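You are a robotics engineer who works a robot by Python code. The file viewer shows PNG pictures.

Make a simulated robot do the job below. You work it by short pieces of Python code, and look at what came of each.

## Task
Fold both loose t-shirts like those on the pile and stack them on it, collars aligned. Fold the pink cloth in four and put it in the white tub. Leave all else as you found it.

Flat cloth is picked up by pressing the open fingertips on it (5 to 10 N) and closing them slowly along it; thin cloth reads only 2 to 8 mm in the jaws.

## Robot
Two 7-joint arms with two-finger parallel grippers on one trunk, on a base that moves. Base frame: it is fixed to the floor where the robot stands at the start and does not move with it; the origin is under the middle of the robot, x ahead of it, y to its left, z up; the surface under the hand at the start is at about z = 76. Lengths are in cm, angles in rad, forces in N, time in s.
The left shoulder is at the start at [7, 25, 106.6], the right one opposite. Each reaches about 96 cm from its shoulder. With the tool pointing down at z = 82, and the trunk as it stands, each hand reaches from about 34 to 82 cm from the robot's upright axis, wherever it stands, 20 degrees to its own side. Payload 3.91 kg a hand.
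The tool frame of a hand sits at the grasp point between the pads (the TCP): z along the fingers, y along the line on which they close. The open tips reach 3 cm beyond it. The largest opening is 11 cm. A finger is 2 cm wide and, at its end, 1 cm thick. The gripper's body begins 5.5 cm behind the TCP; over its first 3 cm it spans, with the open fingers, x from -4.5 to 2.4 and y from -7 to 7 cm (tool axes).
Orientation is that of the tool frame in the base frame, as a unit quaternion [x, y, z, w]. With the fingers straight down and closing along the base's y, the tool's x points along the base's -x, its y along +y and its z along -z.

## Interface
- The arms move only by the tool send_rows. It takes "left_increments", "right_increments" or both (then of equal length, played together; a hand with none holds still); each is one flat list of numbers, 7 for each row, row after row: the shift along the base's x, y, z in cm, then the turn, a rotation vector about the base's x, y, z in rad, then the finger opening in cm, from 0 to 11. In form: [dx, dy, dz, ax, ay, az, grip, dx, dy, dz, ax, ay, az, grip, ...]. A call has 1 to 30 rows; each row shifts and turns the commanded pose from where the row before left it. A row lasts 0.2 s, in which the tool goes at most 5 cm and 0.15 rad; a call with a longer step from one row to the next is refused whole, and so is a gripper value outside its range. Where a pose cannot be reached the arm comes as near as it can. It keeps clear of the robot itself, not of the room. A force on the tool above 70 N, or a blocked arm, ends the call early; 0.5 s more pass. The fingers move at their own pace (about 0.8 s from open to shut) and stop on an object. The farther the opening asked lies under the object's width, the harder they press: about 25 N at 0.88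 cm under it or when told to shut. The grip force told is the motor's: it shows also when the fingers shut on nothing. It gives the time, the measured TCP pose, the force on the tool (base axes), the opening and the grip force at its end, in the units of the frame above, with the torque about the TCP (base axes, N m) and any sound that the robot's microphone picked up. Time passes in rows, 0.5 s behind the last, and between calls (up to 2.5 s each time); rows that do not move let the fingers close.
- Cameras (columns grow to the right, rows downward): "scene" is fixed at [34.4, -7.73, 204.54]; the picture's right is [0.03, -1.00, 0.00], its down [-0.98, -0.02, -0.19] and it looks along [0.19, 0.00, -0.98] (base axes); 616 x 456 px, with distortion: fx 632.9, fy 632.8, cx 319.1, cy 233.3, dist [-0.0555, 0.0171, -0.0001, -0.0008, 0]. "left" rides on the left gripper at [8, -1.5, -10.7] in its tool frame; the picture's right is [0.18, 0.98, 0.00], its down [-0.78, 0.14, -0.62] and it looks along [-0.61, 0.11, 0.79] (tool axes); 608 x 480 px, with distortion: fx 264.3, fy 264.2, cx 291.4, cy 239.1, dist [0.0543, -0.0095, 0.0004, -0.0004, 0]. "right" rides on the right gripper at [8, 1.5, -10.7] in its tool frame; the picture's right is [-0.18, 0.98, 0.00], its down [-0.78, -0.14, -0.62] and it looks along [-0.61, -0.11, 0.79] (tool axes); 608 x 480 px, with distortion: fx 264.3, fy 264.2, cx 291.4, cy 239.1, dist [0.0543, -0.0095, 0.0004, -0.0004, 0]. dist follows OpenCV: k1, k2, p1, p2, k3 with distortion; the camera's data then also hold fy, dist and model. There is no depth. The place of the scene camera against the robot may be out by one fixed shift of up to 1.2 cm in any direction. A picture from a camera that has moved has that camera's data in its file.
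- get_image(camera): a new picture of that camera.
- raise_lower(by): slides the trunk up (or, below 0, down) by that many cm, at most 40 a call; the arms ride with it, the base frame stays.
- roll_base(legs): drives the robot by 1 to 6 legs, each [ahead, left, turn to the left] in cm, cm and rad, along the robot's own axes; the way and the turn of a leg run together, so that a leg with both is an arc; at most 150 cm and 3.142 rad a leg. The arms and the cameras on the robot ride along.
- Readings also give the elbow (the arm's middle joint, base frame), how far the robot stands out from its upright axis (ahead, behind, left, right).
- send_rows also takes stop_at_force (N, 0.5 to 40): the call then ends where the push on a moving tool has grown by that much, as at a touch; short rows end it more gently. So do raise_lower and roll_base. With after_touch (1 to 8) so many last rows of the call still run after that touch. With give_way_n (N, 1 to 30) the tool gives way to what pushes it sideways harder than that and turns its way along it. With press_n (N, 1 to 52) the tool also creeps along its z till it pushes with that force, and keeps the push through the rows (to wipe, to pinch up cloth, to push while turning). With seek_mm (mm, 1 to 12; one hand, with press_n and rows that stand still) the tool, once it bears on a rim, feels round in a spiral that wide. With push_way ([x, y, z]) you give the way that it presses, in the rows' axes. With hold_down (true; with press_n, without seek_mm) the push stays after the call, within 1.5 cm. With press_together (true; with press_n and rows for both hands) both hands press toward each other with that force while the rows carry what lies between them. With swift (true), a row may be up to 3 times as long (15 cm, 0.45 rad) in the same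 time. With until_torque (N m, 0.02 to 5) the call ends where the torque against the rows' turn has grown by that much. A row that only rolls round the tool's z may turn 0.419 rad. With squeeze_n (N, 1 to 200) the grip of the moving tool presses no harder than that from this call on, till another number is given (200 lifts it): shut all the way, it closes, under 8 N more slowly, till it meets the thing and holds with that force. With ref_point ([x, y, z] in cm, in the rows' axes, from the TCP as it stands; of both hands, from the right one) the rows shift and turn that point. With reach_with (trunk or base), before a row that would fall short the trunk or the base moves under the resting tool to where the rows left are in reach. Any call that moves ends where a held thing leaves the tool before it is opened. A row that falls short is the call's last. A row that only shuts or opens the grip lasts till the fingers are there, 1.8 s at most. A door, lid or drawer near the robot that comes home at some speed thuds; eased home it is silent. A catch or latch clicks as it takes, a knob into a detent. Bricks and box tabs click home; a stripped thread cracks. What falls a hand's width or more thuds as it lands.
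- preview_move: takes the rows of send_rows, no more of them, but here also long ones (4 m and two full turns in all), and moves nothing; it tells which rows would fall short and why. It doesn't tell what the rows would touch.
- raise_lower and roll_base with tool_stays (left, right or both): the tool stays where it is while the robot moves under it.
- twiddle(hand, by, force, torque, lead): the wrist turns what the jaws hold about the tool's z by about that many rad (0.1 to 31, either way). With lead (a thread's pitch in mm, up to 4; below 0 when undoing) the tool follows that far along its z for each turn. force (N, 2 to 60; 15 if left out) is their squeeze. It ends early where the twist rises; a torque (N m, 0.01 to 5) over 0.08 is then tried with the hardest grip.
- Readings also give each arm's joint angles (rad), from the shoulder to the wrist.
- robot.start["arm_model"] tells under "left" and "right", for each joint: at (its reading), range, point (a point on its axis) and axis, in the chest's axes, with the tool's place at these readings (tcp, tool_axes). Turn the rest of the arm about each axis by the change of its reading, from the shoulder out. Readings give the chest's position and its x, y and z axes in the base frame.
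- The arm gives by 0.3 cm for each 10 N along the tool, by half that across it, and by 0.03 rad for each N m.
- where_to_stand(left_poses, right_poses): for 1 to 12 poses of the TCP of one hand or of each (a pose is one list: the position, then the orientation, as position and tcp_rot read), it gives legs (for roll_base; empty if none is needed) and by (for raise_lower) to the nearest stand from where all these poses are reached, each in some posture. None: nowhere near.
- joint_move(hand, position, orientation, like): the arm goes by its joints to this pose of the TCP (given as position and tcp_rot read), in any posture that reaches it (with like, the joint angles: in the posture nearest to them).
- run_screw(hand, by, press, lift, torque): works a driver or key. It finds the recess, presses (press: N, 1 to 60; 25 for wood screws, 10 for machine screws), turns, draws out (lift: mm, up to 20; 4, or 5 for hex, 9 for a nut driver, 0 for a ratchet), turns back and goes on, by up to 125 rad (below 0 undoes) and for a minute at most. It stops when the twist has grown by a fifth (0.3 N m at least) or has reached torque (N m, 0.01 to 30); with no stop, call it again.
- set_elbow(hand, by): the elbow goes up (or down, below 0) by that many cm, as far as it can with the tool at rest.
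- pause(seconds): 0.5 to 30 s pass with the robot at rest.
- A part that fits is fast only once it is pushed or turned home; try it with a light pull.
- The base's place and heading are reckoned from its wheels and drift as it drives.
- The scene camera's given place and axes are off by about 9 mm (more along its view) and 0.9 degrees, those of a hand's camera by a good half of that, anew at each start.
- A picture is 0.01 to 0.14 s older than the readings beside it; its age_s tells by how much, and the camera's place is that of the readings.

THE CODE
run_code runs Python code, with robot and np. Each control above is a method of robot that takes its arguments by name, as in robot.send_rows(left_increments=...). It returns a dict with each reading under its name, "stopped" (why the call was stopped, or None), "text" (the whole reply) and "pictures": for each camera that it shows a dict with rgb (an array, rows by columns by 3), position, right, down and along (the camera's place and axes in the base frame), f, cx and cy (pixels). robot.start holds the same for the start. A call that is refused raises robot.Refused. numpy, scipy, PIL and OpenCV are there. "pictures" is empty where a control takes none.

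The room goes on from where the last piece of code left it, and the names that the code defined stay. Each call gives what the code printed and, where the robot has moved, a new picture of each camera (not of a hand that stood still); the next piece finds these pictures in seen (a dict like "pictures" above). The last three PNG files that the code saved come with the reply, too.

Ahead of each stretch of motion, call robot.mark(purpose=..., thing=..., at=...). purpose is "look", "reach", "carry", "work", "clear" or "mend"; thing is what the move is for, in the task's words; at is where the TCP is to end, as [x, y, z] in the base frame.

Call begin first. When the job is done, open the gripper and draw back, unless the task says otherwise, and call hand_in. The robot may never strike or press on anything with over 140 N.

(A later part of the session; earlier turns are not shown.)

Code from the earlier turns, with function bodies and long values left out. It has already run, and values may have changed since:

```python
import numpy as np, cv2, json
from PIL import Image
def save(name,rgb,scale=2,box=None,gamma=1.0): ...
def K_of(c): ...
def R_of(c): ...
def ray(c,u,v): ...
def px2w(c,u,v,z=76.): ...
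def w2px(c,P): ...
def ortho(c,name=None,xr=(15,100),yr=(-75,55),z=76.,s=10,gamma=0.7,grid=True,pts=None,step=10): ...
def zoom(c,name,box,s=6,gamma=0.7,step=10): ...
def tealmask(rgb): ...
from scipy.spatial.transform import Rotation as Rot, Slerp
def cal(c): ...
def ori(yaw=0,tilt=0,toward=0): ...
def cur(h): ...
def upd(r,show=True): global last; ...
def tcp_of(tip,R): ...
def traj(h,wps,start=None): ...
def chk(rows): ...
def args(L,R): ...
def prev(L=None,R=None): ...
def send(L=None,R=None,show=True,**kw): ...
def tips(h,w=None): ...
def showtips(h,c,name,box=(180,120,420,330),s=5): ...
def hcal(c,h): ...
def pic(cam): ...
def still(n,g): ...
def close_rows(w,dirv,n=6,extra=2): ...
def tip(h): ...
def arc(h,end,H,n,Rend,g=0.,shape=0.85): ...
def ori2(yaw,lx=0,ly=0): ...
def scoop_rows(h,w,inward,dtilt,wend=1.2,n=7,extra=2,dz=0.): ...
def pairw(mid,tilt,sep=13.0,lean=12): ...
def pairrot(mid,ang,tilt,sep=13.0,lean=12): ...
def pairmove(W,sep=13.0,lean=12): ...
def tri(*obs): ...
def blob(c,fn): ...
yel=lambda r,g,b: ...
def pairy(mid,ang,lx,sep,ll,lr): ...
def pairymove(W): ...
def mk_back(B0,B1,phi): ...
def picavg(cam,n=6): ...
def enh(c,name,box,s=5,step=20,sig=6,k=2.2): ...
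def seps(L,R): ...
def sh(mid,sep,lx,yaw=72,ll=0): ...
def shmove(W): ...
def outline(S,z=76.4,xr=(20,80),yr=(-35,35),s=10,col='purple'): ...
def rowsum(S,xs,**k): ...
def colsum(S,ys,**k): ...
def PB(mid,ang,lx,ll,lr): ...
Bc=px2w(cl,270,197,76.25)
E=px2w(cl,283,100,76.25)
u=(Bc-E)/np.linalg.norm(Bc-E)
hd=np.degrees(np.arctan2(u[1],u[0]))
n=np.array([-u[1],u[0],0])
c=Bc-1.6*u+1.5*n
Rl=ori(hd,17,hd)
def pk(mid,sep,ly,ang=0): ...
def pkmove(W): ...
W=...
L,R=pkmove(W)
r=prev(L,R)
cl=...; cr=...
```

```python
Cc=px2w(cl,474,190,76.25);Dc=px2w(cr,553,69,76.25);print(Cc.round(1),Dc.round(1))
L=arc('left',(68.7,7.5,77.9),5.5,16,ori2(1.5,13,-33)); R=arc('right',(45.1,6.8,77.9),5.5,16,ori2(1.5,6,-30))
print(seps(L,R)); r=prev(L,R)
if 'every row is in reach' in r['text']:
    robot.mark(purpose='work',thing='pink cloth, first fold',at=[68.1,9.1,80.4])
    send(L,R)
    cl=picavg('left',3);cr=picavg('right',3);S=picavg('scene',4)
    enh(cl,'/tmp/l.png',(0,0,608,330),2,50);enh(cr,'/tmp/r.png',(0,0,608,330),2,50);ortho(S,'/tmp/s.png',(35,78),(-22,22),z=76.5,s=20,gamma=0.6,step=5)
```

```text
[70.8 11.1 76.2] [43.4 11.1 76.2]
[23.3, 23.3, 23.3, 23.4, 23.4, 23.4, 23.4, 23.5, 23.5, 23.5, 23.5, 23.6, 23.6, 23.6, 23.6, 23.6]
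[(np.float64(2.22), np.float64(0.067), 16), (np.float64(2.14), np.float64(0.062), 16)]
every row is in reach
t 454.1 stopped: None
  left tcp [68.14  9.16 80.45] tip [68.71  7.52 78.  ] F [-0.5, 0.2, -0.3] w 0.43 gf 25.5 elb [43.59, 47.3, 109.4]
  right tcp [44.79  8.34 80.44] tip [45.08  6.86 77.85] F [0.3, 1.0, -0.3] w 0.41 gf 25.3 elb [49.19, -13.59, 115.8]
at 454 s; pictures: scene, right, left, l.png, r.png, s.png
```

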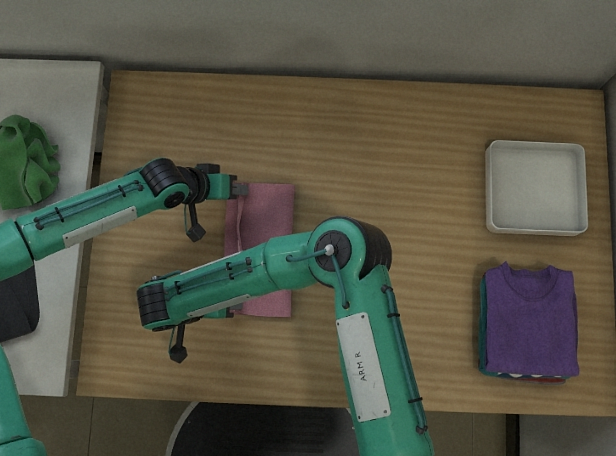

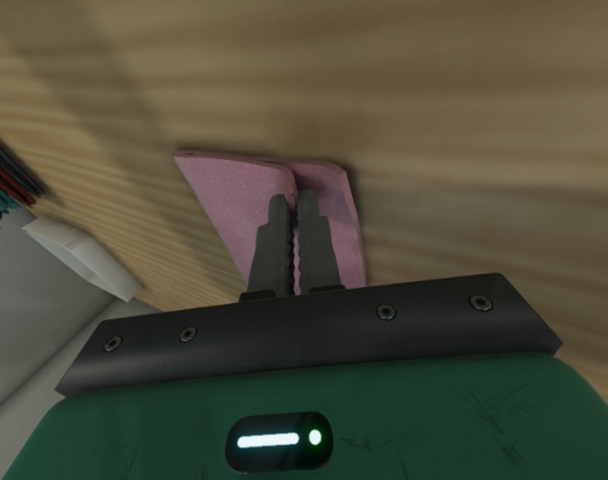

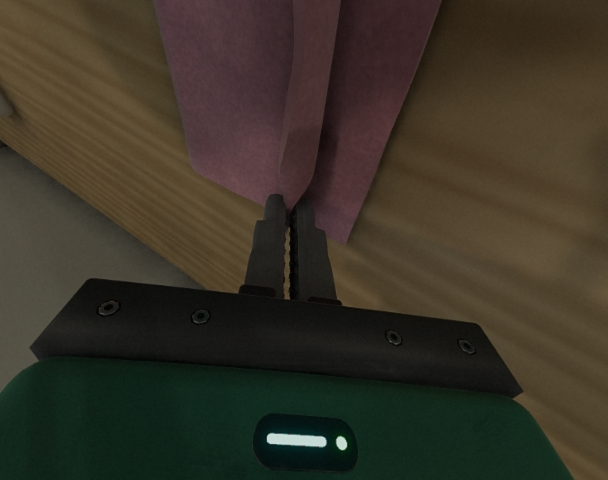

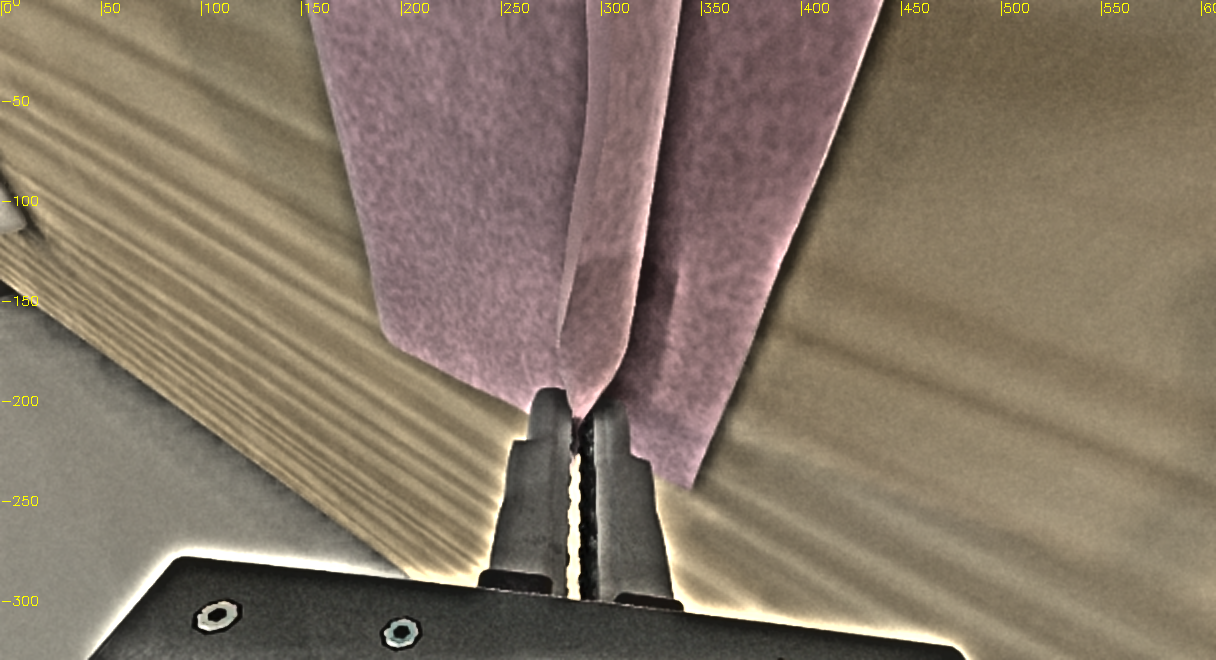

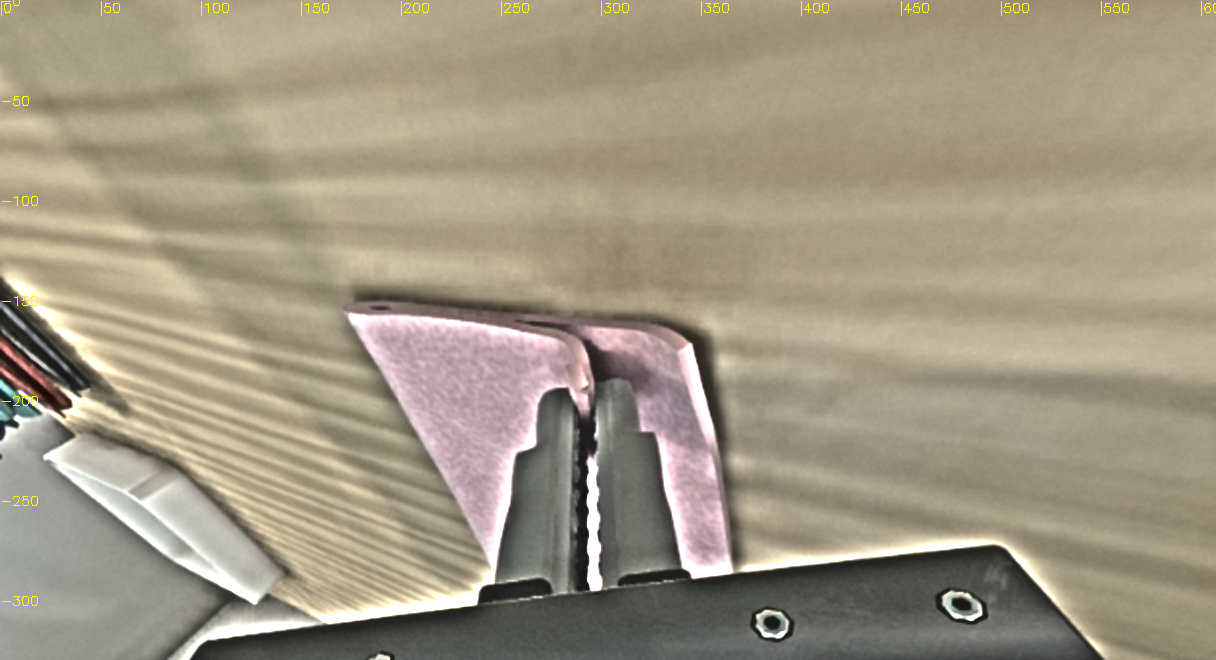

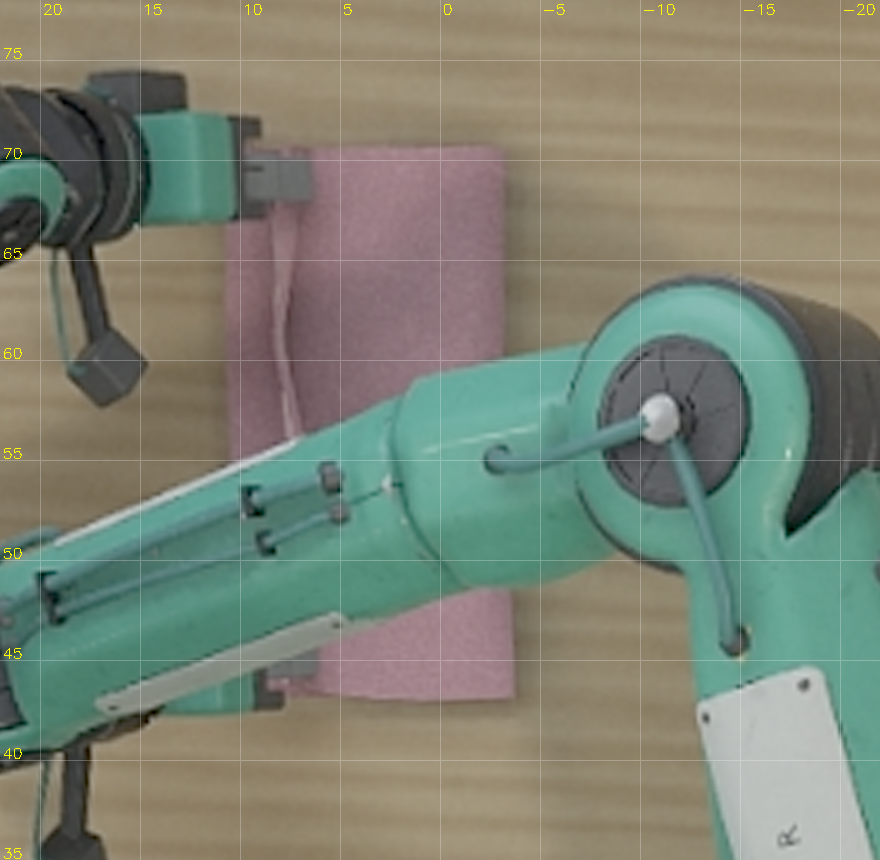

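```python
L=traj('left',[(3,(68.7,8.1,78.0),None,2.6),(4,(68.7,12.3,77.3),ori2(1.5,10,-15),2.6),(4,(66,14.5,84),ori2(-15,6,-14),3.2),(11,(50,15,88),ori2(-90,2,-15),3.8)])
R=traj('right',[(3,(45.1,7.4,77.9),None,2.6),(4,(45.1,11.6,77.3),ori2(1.5,5,-13),2.6),(4,(44.5,10,84),ori2(12,4,-2),3.2),(11,(45.5,-5,86),ori2(90,2,15),3.8)])
print(seps(L,R)); r=prev(L,R)
if 'every row is in reach' in r['text']:
    robot.mark(purpose='clear',thing='pink cloth, first fold',at=[65.7,15.2,86.9])
    send(L[:11],R[:11],show=False)
    robot.mark(purpose='reach',thing='pink cloth, near end of the strip',at=[45.4,-5.8,88.9])
    send(L[11:],R[11:])
    cl=picavg('left',3);cr=picavg('right',3);S=picavg('scene',4)
    enh(cl,'/tmp/l.png',(0,0,608,330),2,50);enh(cr,'/tmp/r.png',(0,0,608,330),2,50);ortho(S,'/tmp/s.png',(35,78),(-16,24),z=76.5,s=20,gamma=0.6,step=5)
```

```text
[23.6, 23.6, 23.6, 23.6, 23.6, 23.6, 23.6, 23.5, 23.1, 22.6, 22.0, 21.2, 20.5, 19.7, 19.0, 18.5, 18.0, 17.8, 18.0, 18.4, 19.3, 20.6]
[(np.float64(2.47), np.float64(0.118), 22), (np.float64(2.4), np.float64(0.126), 22)]
every row is in reach
t 461.4 stopped: None
  left tcp [49.92 15.84 90.84] tip [50.01 15.05 87.95] F [-0.3, 0.4, -0.2] w 3.84 gf 0.1 elb [39.2, 54.99, 119.91]
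  right tcp [45.43 -5.81 88.91] tip [45.52 -5.03 86.01] F [0.1, 1.1, -0.5] w 3.77 gf 0.1 elb [43.91, -44.0, 123.9]
at 461 s; pictures: scene, right, left, l.png, r.png, s.png
```

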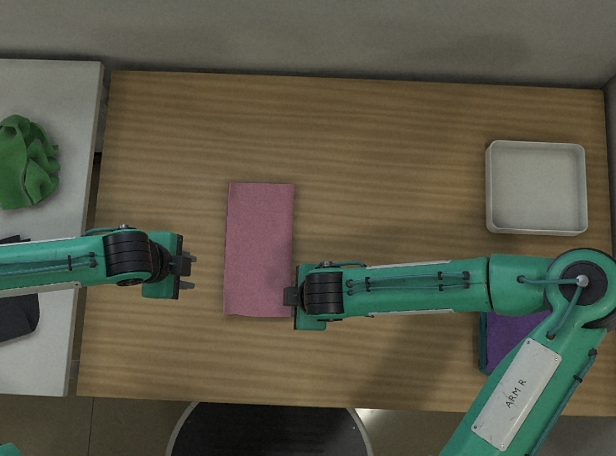

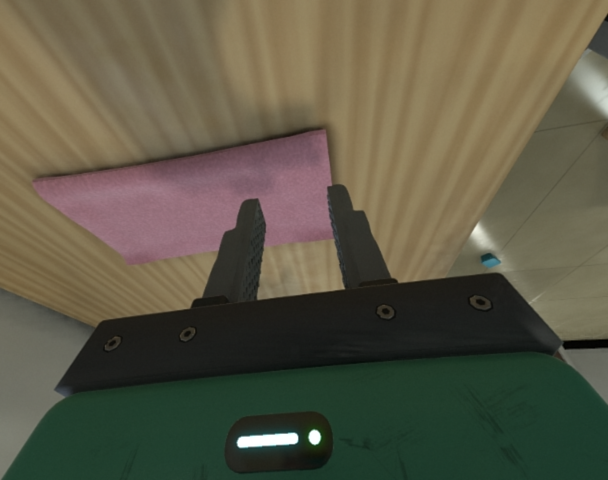

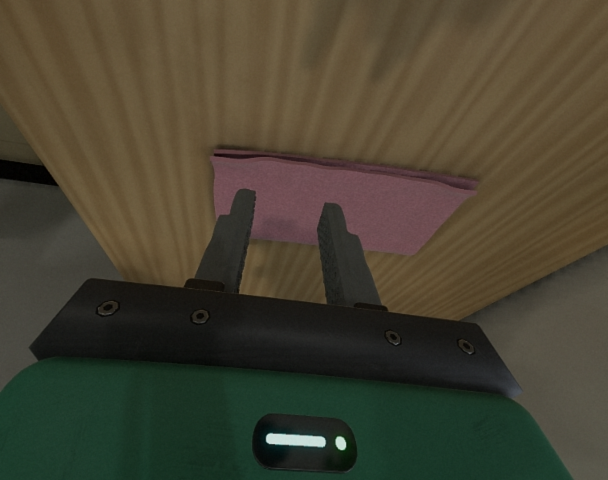

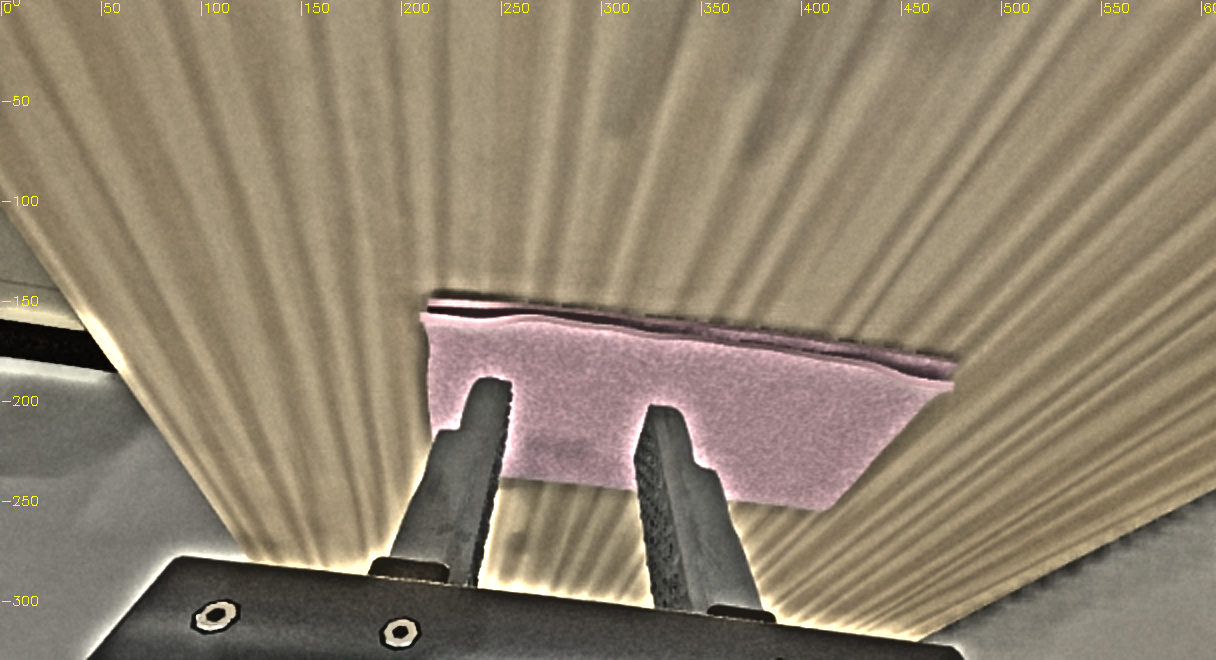

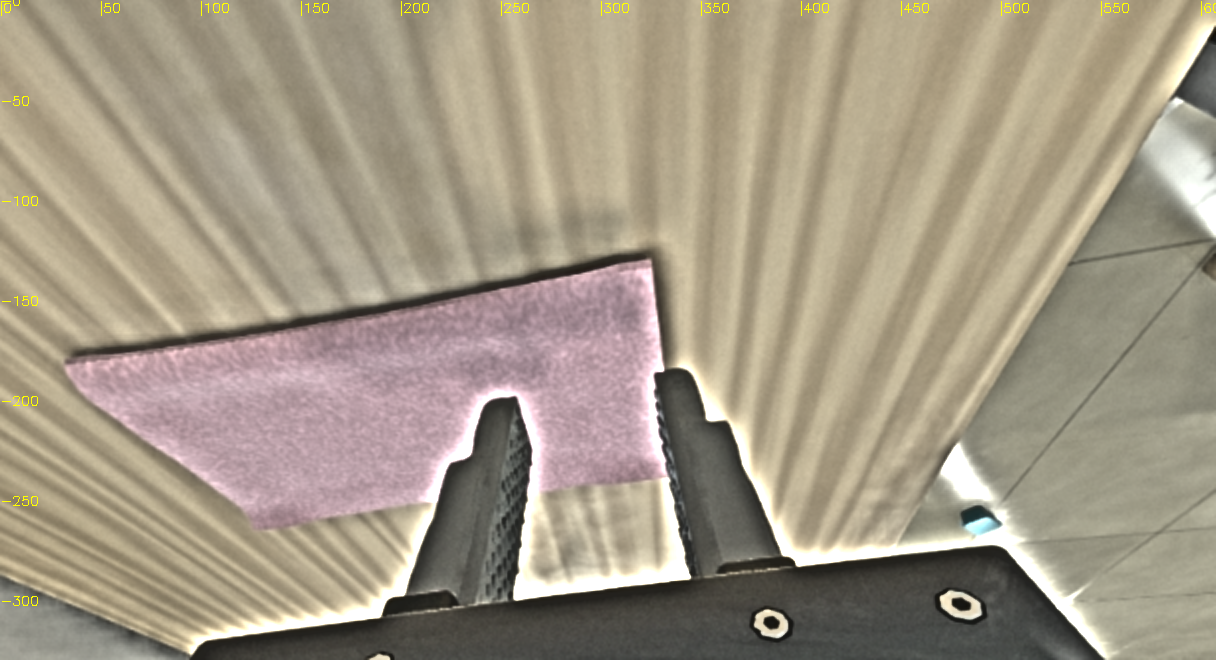

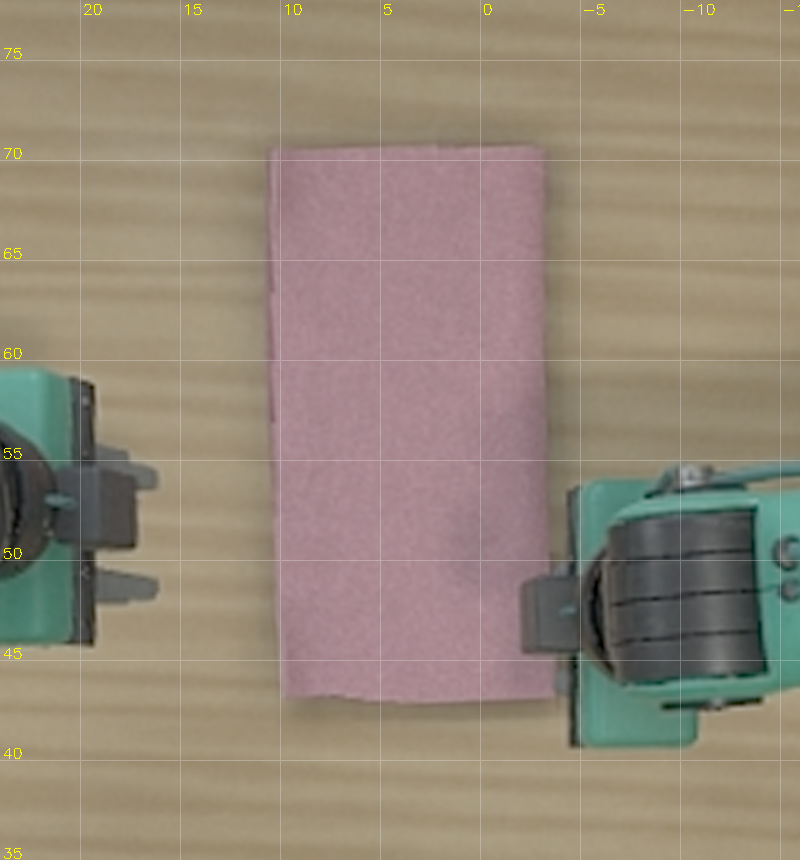

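```python
print(px2w(cl,213,151,76.3).round(1),px2w(cl,476,183,76.3).round(1),px2w(cr,325,129,76.5).round(1),px2w(cr,32,181,76.5).round(1))
Rl=ori2(-90,2,-12);Rr=ori2(90,2,12)
L=traj('left',[(6,(44.9,8.8,80),Rl,3.8),(3,(44.7,8.3,76.9),Rl,3.8)])
R=traj('right',[(6,(44.7,-2.3,80),Rr,3.8),(3,(44.6,-1.9,76.9),Rr,3.8)])
r=prev(L,R)
if 'every row is in reach' in r['text']:
    robot.mark(purpose='reach',thing='pink cloth, pinch the near end',at=[46.2,8.9,79.2])
    send(L,R)
    cl=picavg('left',2);cr=picavg('right',2)
    a=np.hstack([enh(cl,None,(170,100,420,300),2,20),enh(cr,None,(170,100,420,300),2,20)])
    send(np.vstack([still(4,3.8),close_rows(3.8,(1,0,0),extra=3)]),np.vstack([still(4,3.8),close_rows(3.8,(1,0,0),extra=3)]),press_n=7)
    cl=picavg('left',3);cr=picavg('right',3)
    b=np.hstack([enh(cl,None,(170,100,420,300),2,20),enh(cr,None,(170,100,420,300),2,20)])
    Image.fromarray(np.vstack([a,b])).save('/tmp/l.png')
```

```text
[43.2  9.8 76.3] [70.9 10.5 76.3] [42.9 -3.8 76.5] [71.1 -3.1 76.5]
[(np.float64(2.54), np.float64(0.009), 9), (np.float64(1.2), np.float64(0.009), 9)]
every row is in reach
t 463.6 stopped: None
  left tcp [44.56  8.91 79.85] tip [44.66  8.29 76.92] F [-0.4, 0.3, 0.0] w 3.84 gf 0.1 elb [44.51, 47.12, 112.6]
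  right tcp [44.43 -2.54 79.86] tip [44.54 -1.93 76.92] F [0.4, 0.5, -0.1] w 3.77 gf 0.0 elb [47.2, -38.1, 117.51]
t 466.4 stopped: None
  left tcp [46.07  8.71 79.55] tip [46.17  8.09 76.62] F [-2.1, -0.7, 6.6] w 0.65 gf 12.9 elb [44.7, 46.81, 112.59]
  right tcp [46.01 -2.4  79.53] tip [46.13 -1.79 76.6 ] F [-2.1, 0.3, 6.4] w 0.79 gf 22.1 elb [47.29, -37.9, 117.5]
at 466 s; pictures: scene, right, left, l.png
```

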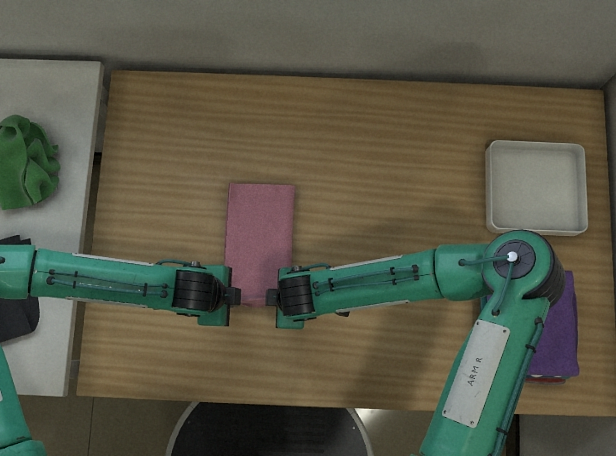

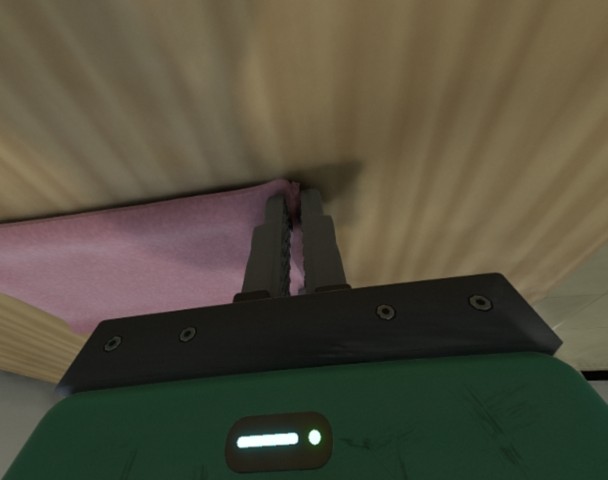

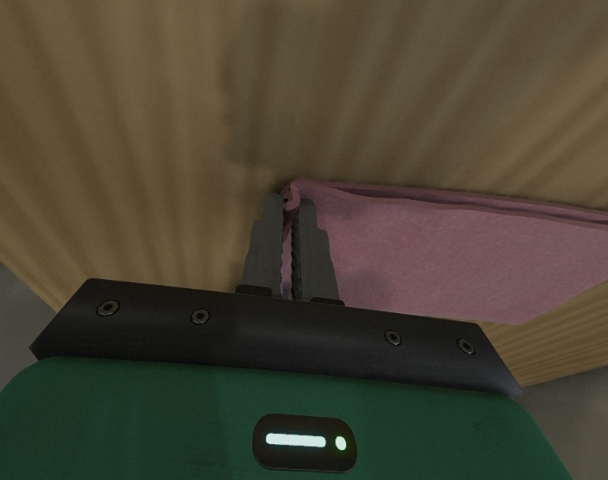

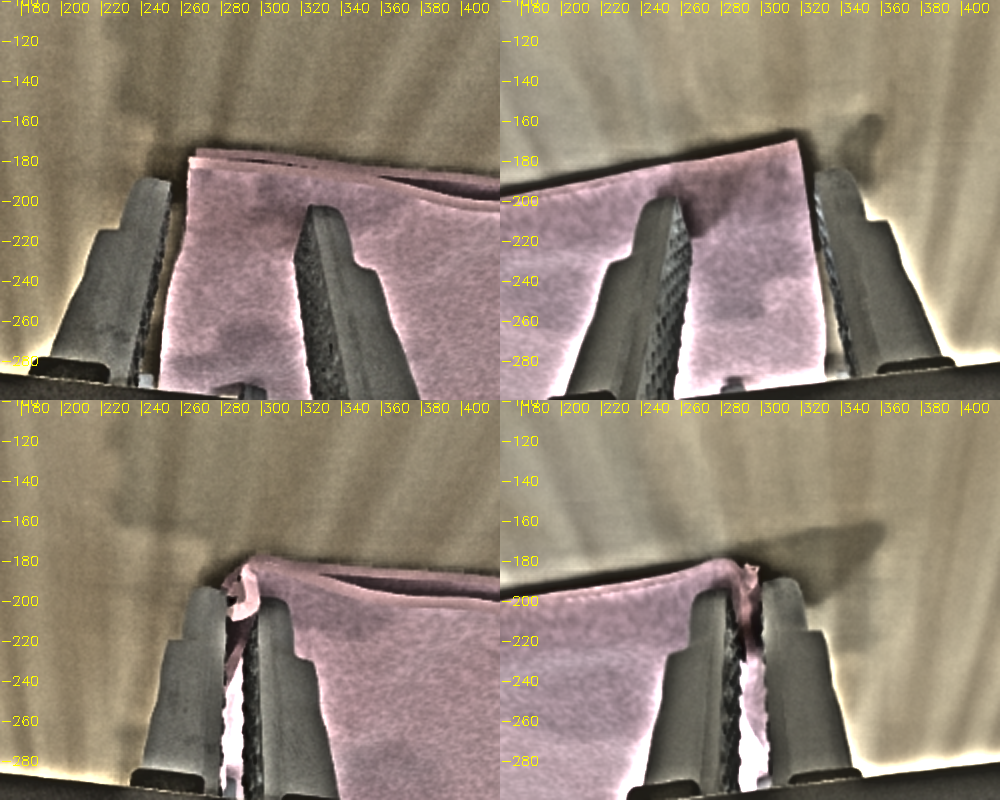

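```python
L=arc('left',(67.2,8.7,78.4),8.3,17,ori2(-90,-28,-12)); R=arc('right',(67.4,-1.3,78.4),8.3,17,ori2(90,-28,12))
r=prev(L,R)
if 'every row is in reach' in r['text']:
    robot.mark(purpose='work',thing='pink cloth, second fold',at=[68.6,9.3,81])
    send(L,R)
    cl=picavg('left',3);cr=picavg('right',3);S=picavg('scene',4)
    enh(cl,'/tmp/l.png',(100,30,500,310),3,20);enh(cr,'/tmp/r.png',(100,30,500,310),3,20);ortho(S,'/tmp/s.png',(50,78),(-10,18),z=77,s=28,gamma=0.6,step=2)
```

```text
[(np.float64(2.1), np.float64(0.038), 17), (np.float64(2.13), np.float64(0.039), 17)]
every row is in reach
t 471.0 stopped: None
  left tcp [68.74  9.4  80.64] tip [67.38  8.77 78.04] F [0.0, 0.3, 0.6] w 0.43 gf 24.7 elb [48.6, 34.02, 109.4]
  right tcp [68.85 -1.92 80.69] tip [67.46 -1.31 78.1 ] F [1.2, 0.9, 1.1] w 0.72 gf 19.6 elb [49.39, -26.39, 110.79]
at 471 s; pictures: scene, right, left, l.png, r.png, s.png
```

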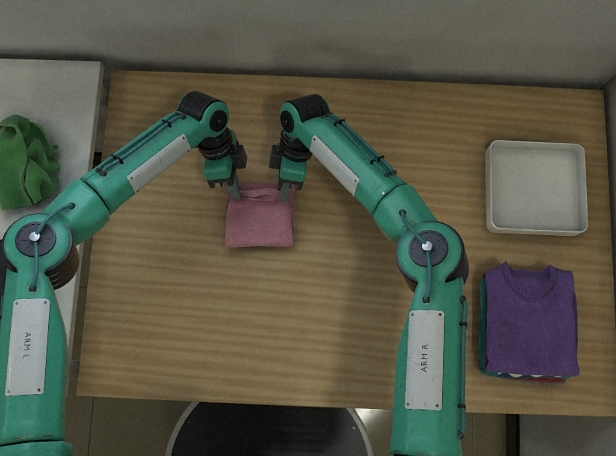

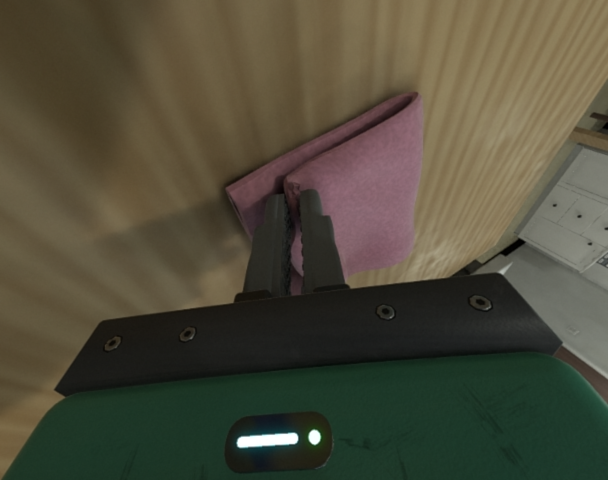

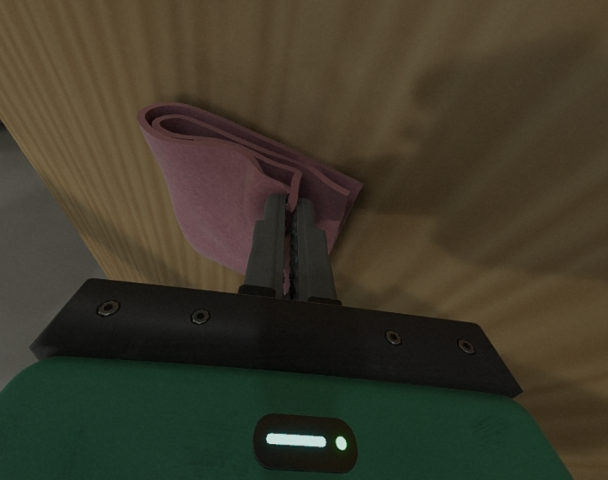

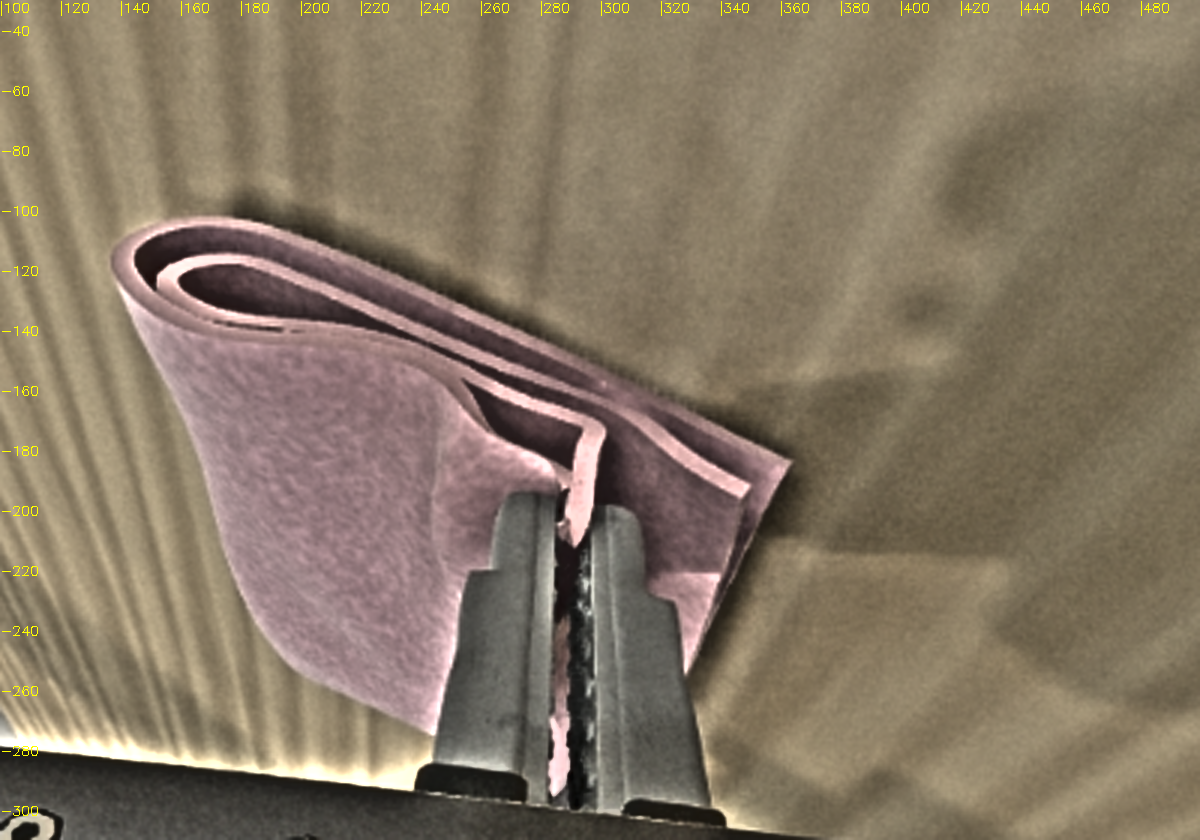

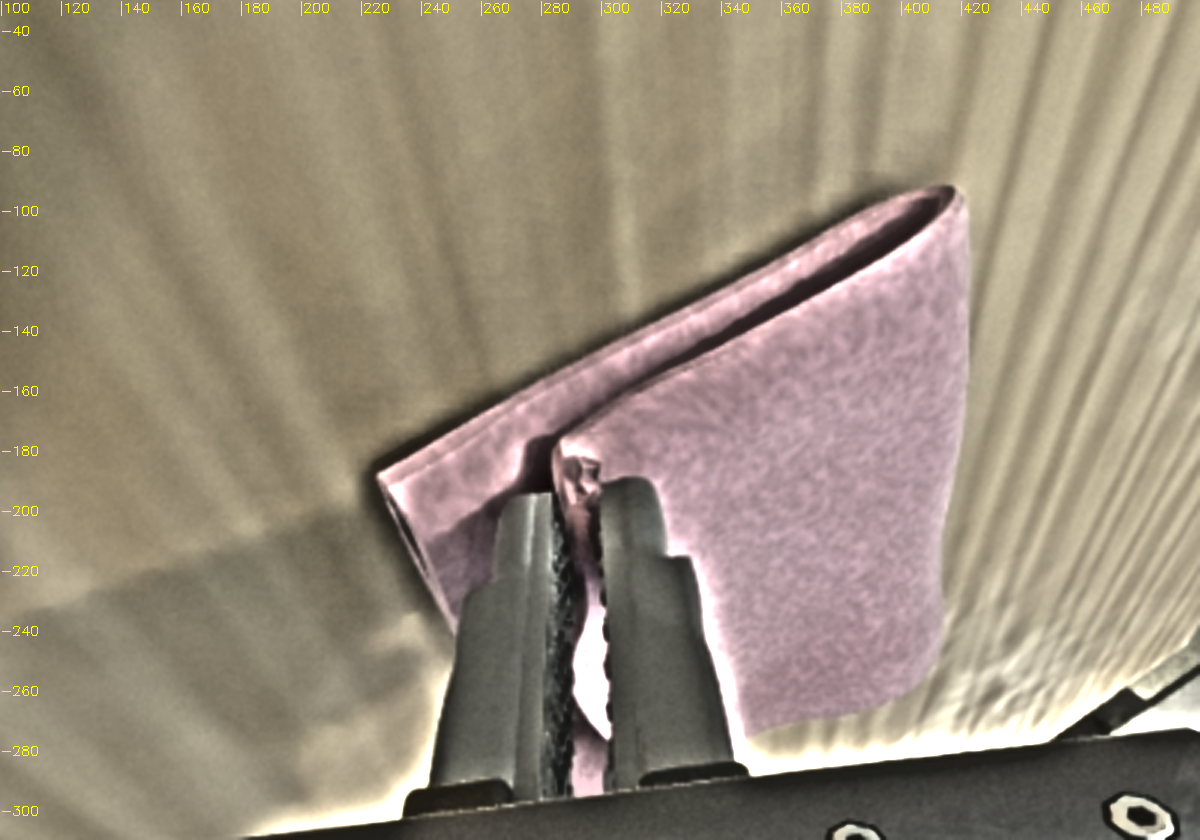

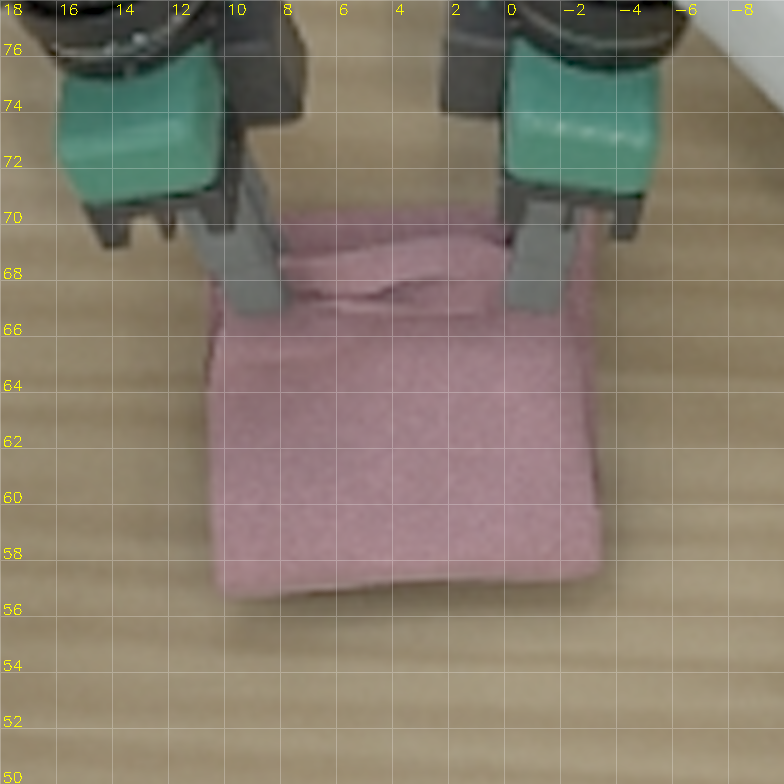

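```python
L=traj('left',[(3,(68.1,8.8,78.4),None,2.8),(4,(72.3,8.9,77.7),ori2(-90,-14,-12),2.8),(4,(71.5,12,84),ori2(-90,-4,-12),3.4),(7,(60,25,92),ori2(-70,0,-6),4.0)])
R=traj('right',[(3,(68.0,-1.4,78.4),None,2.8),(4,(72.2,-1.5,77.8),ori2(90,-14,12),2.8),(4,(71.8,-1.5,83),ori2(90,-10,10),3.6),(7,(69.5,2.0,84),ori2(90,-8,4),4.6)])
r=prev(L,R)
if 'every row is in reach' in r['text']:
    robot.mark(purpose='work',thing='pink cloth, smooth the edges flat',at=[72.9,-2.1,80.6])
    send(L[:7],R[:7],show=False)
    robot.mark(purpose='reach',thing='folded pink cloth, far edge',at=[69.9,1.8,87])
    send(L[7:],R[7:])
    cr=picavg('right',4);S=picavg('scene',4)
    enh(cr,'/tmp/r.png',(150,60,500,310),3,20);ortho(S,'/tmp/s.png',(50,78),(-10,18),z=77,s=28,gamma=0.6,step=2)
    ortho(S,'/tmp/t.png',(56,86),(-67,-38),z=82,s=26,gamma=0.8,step=2)
```

```text
[(np.float64(3.59), np.float64(0.06), 18), (np.float64(1.79), np.float64(0.062), 18)]
every row is in reach
t 476.2 stopped: None
  left tcp [59.94 25.3  94.98] tip [59.92 24.98 92.  ] F [-0.2, 0.2, -0.5] w 3.84 gf 0.1 elb [37.79, 56.1, 122.71]
  right tcp [69.94  1.84 86.97] tip [69.52  2.05 84.01] F [0.3, 0.6, -0.4] w 4.63 gf 0.0 elb [50.11, -26.68, 118.79]
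at 476 s; pictures: scene, right, left, r.png, s.png, t.png
```

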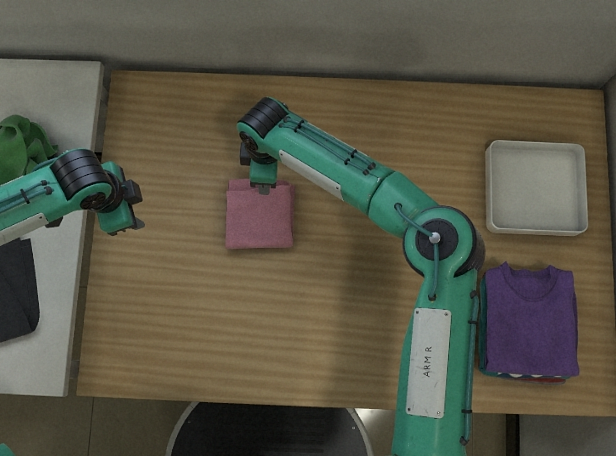

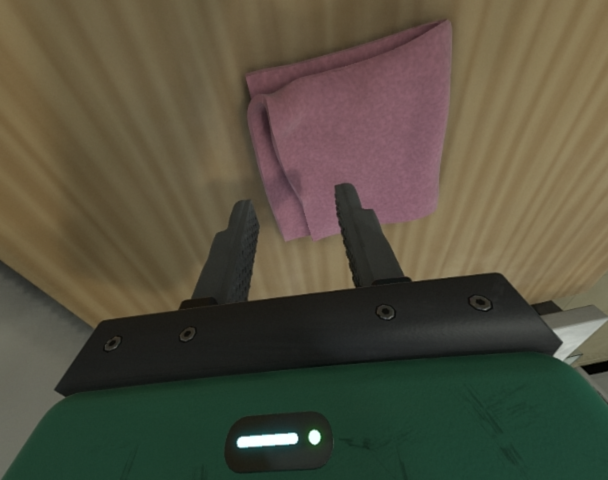

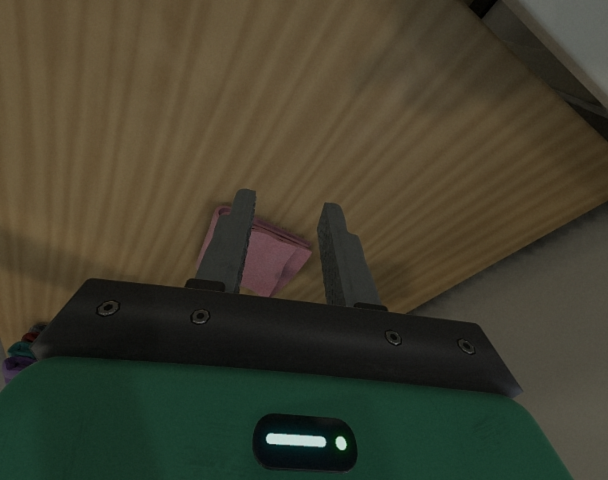

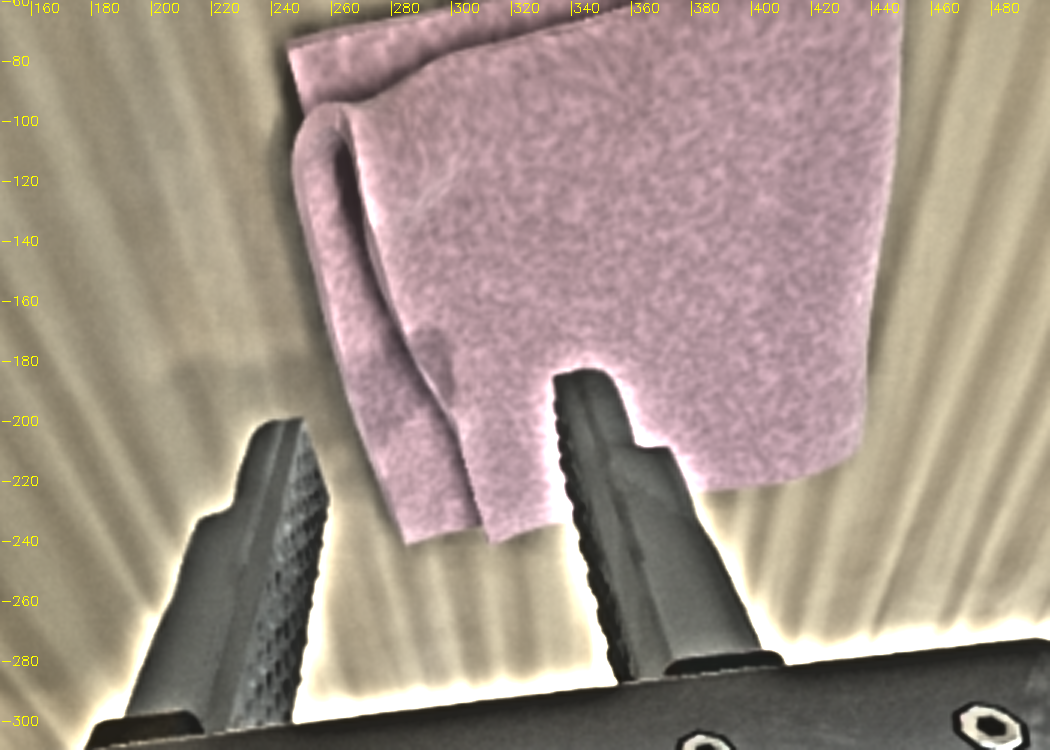

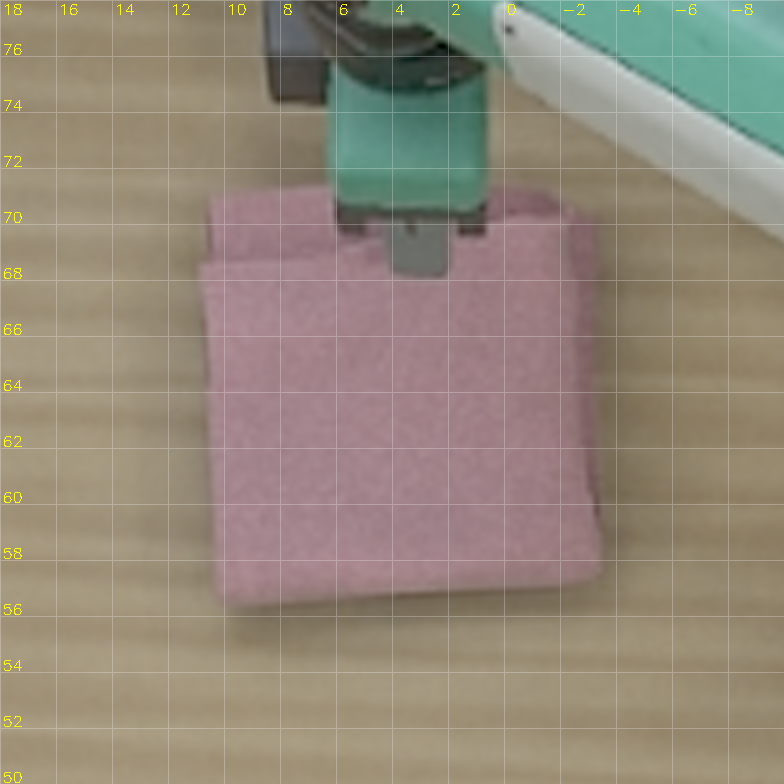

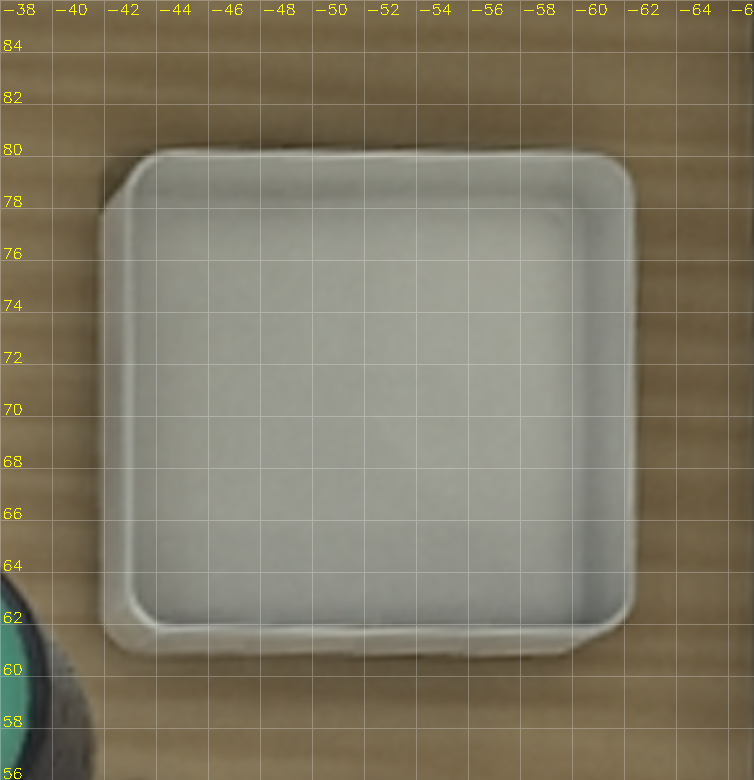

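```python
print([px2w(cr,u,v,z).round(1).tolist() for u,v,z in [(263,175,77.3),(283,165,77.9),(246,76,76.5),(284,240,77.3),(313,240,77.9)]])
Rr=ori2(92,-8,0)
R=traj('right',[(3,(69.6,3.4,80.3),Rr,4.6),(3,(69.55,3.6,77.5),Rr,4.6)])
r=prev(None,R)
if 'every row is in reach' in r['text']:
    robot.mark(purpose='reach',thing='folded pink cloth, far edge',at=[69.9,3.6,79.7])
    send(None,R,show=False)
    send(None,still(5,4.6),press_n=7)
    cr=picavg('right',3);enh(cr,'/tmp/r.png',(170,100,420,300),3,20)
```

```text
[[71.1, 2.9, 77.3], [69.4, 2.2, 77.9], [70.5, -3.7, 76.5], [70.9, 10.3, 77.3], [68.1, 10.7, 77.9]]
[(np.float64(1.5), np.float64(0.027), 6)]
every row is in reach
t 479.6 stopped: None
  left tcp [59.88 25.37 95.02] tip [59.86 25.05 92.04] F [-0.2, 0.2, -0.6] w 3.84 gf 0.1 elb [37.79, 56.1, 122.71]
  right tcp [69.84  3.63 79.8 ] tip [69.43  3.63 76.83] F [1.7, 1.4, 5.2] w 4.61 gf 0.1 elb [50.12, -22.1, 114.21]
at 480 s; pictures: scene, right, r.png
```

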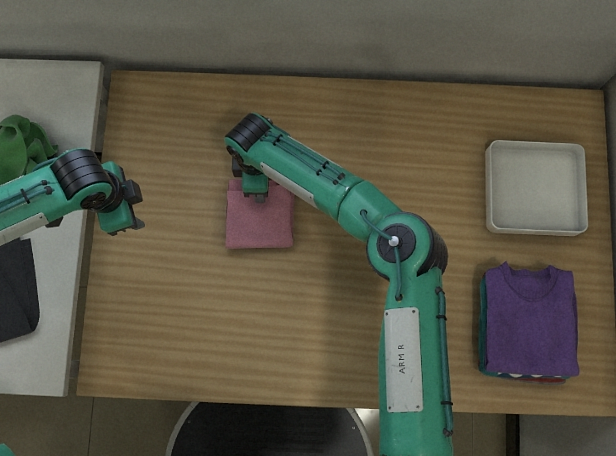

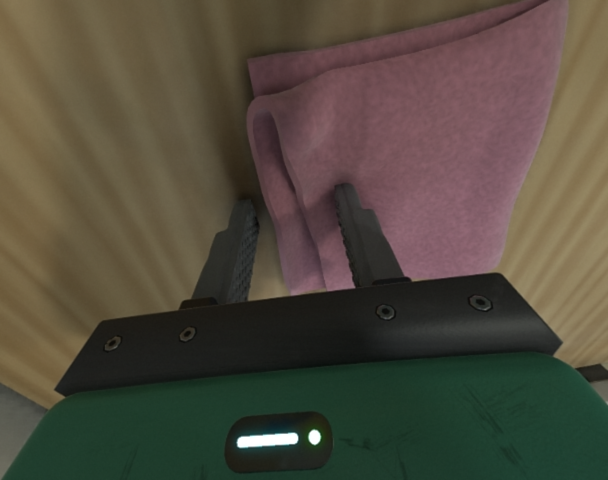

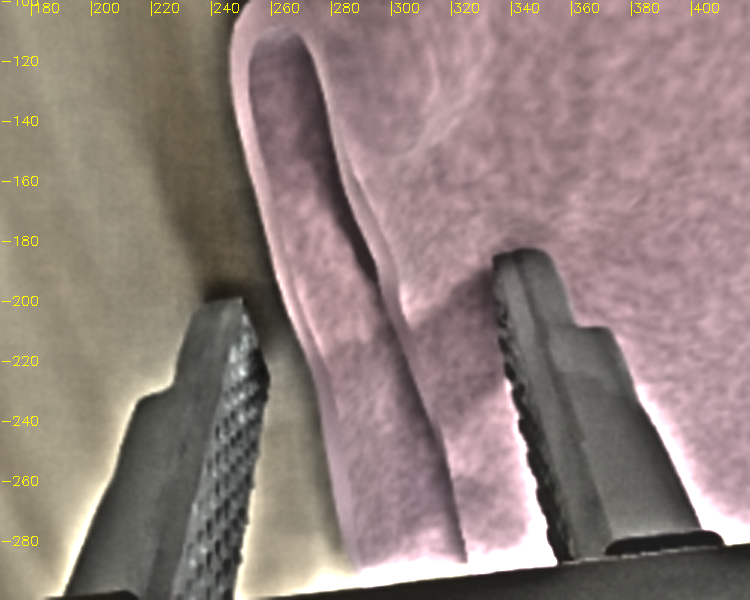

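```python
R=scoop_rows('right',4.6,(-1,0,0),12,extra=3,dz=-0.25)
print(R.round(2))
robot.mark(purpose='reach',thing='folded pink cloth, pinch all layers',at=[68.7,3.6,79.6])
send(None,R,press_n=7)
cr=picavg('right',3);enh(cr,'/tmp/r.png',(170,40,470,300),3,20)
```

```text
[[-0.15 -0.01 -0.    0.    0.03 -0.    4.13]
 [-0.15 -0.01 -0.02  0.    0.03  0.    3.67]
 [-0.15 -0.01 -0.04  0.    0.03  0.    3.2 ]
 [-0.15 -0.01 -0.05 -0.    0.03 -0.    2.73]
 [-0.15 -0.01 -0.07  0.    0.03  0.    2.27]
 [-0.15 -0.01 -0.09 -0.    0.03 -0.    1.8 ]
 [-0.21 -0.01 -0.12 -0.    0.03 -0.    0.  ]
 [ 0.    0.    0.    0.    0.    0.    0.  ]
 [ 0.    0.    0.    0.    0.    0.    0.  ]
 [ 0.    0.    0.    0.    0.    0.    0.  ]]
t 481.8 stopped: None
  left tcp [59.87 25.36 95.01] tip [59.85 25.04 92.03] F [-0.2, 0.0, -0.4] w 3.84 gf 0.1 elb [37.89, 56.01, 122.7]
  right tcp [68.93  3.59 79.83] tip [67.92  3.6  77.  ] F [3.3, 0.7, 8.3] w 0.86 gf 22.7 elb [49.59, -19.99, 111.8]
at 482 s; pictures: scene, right, r.png
```

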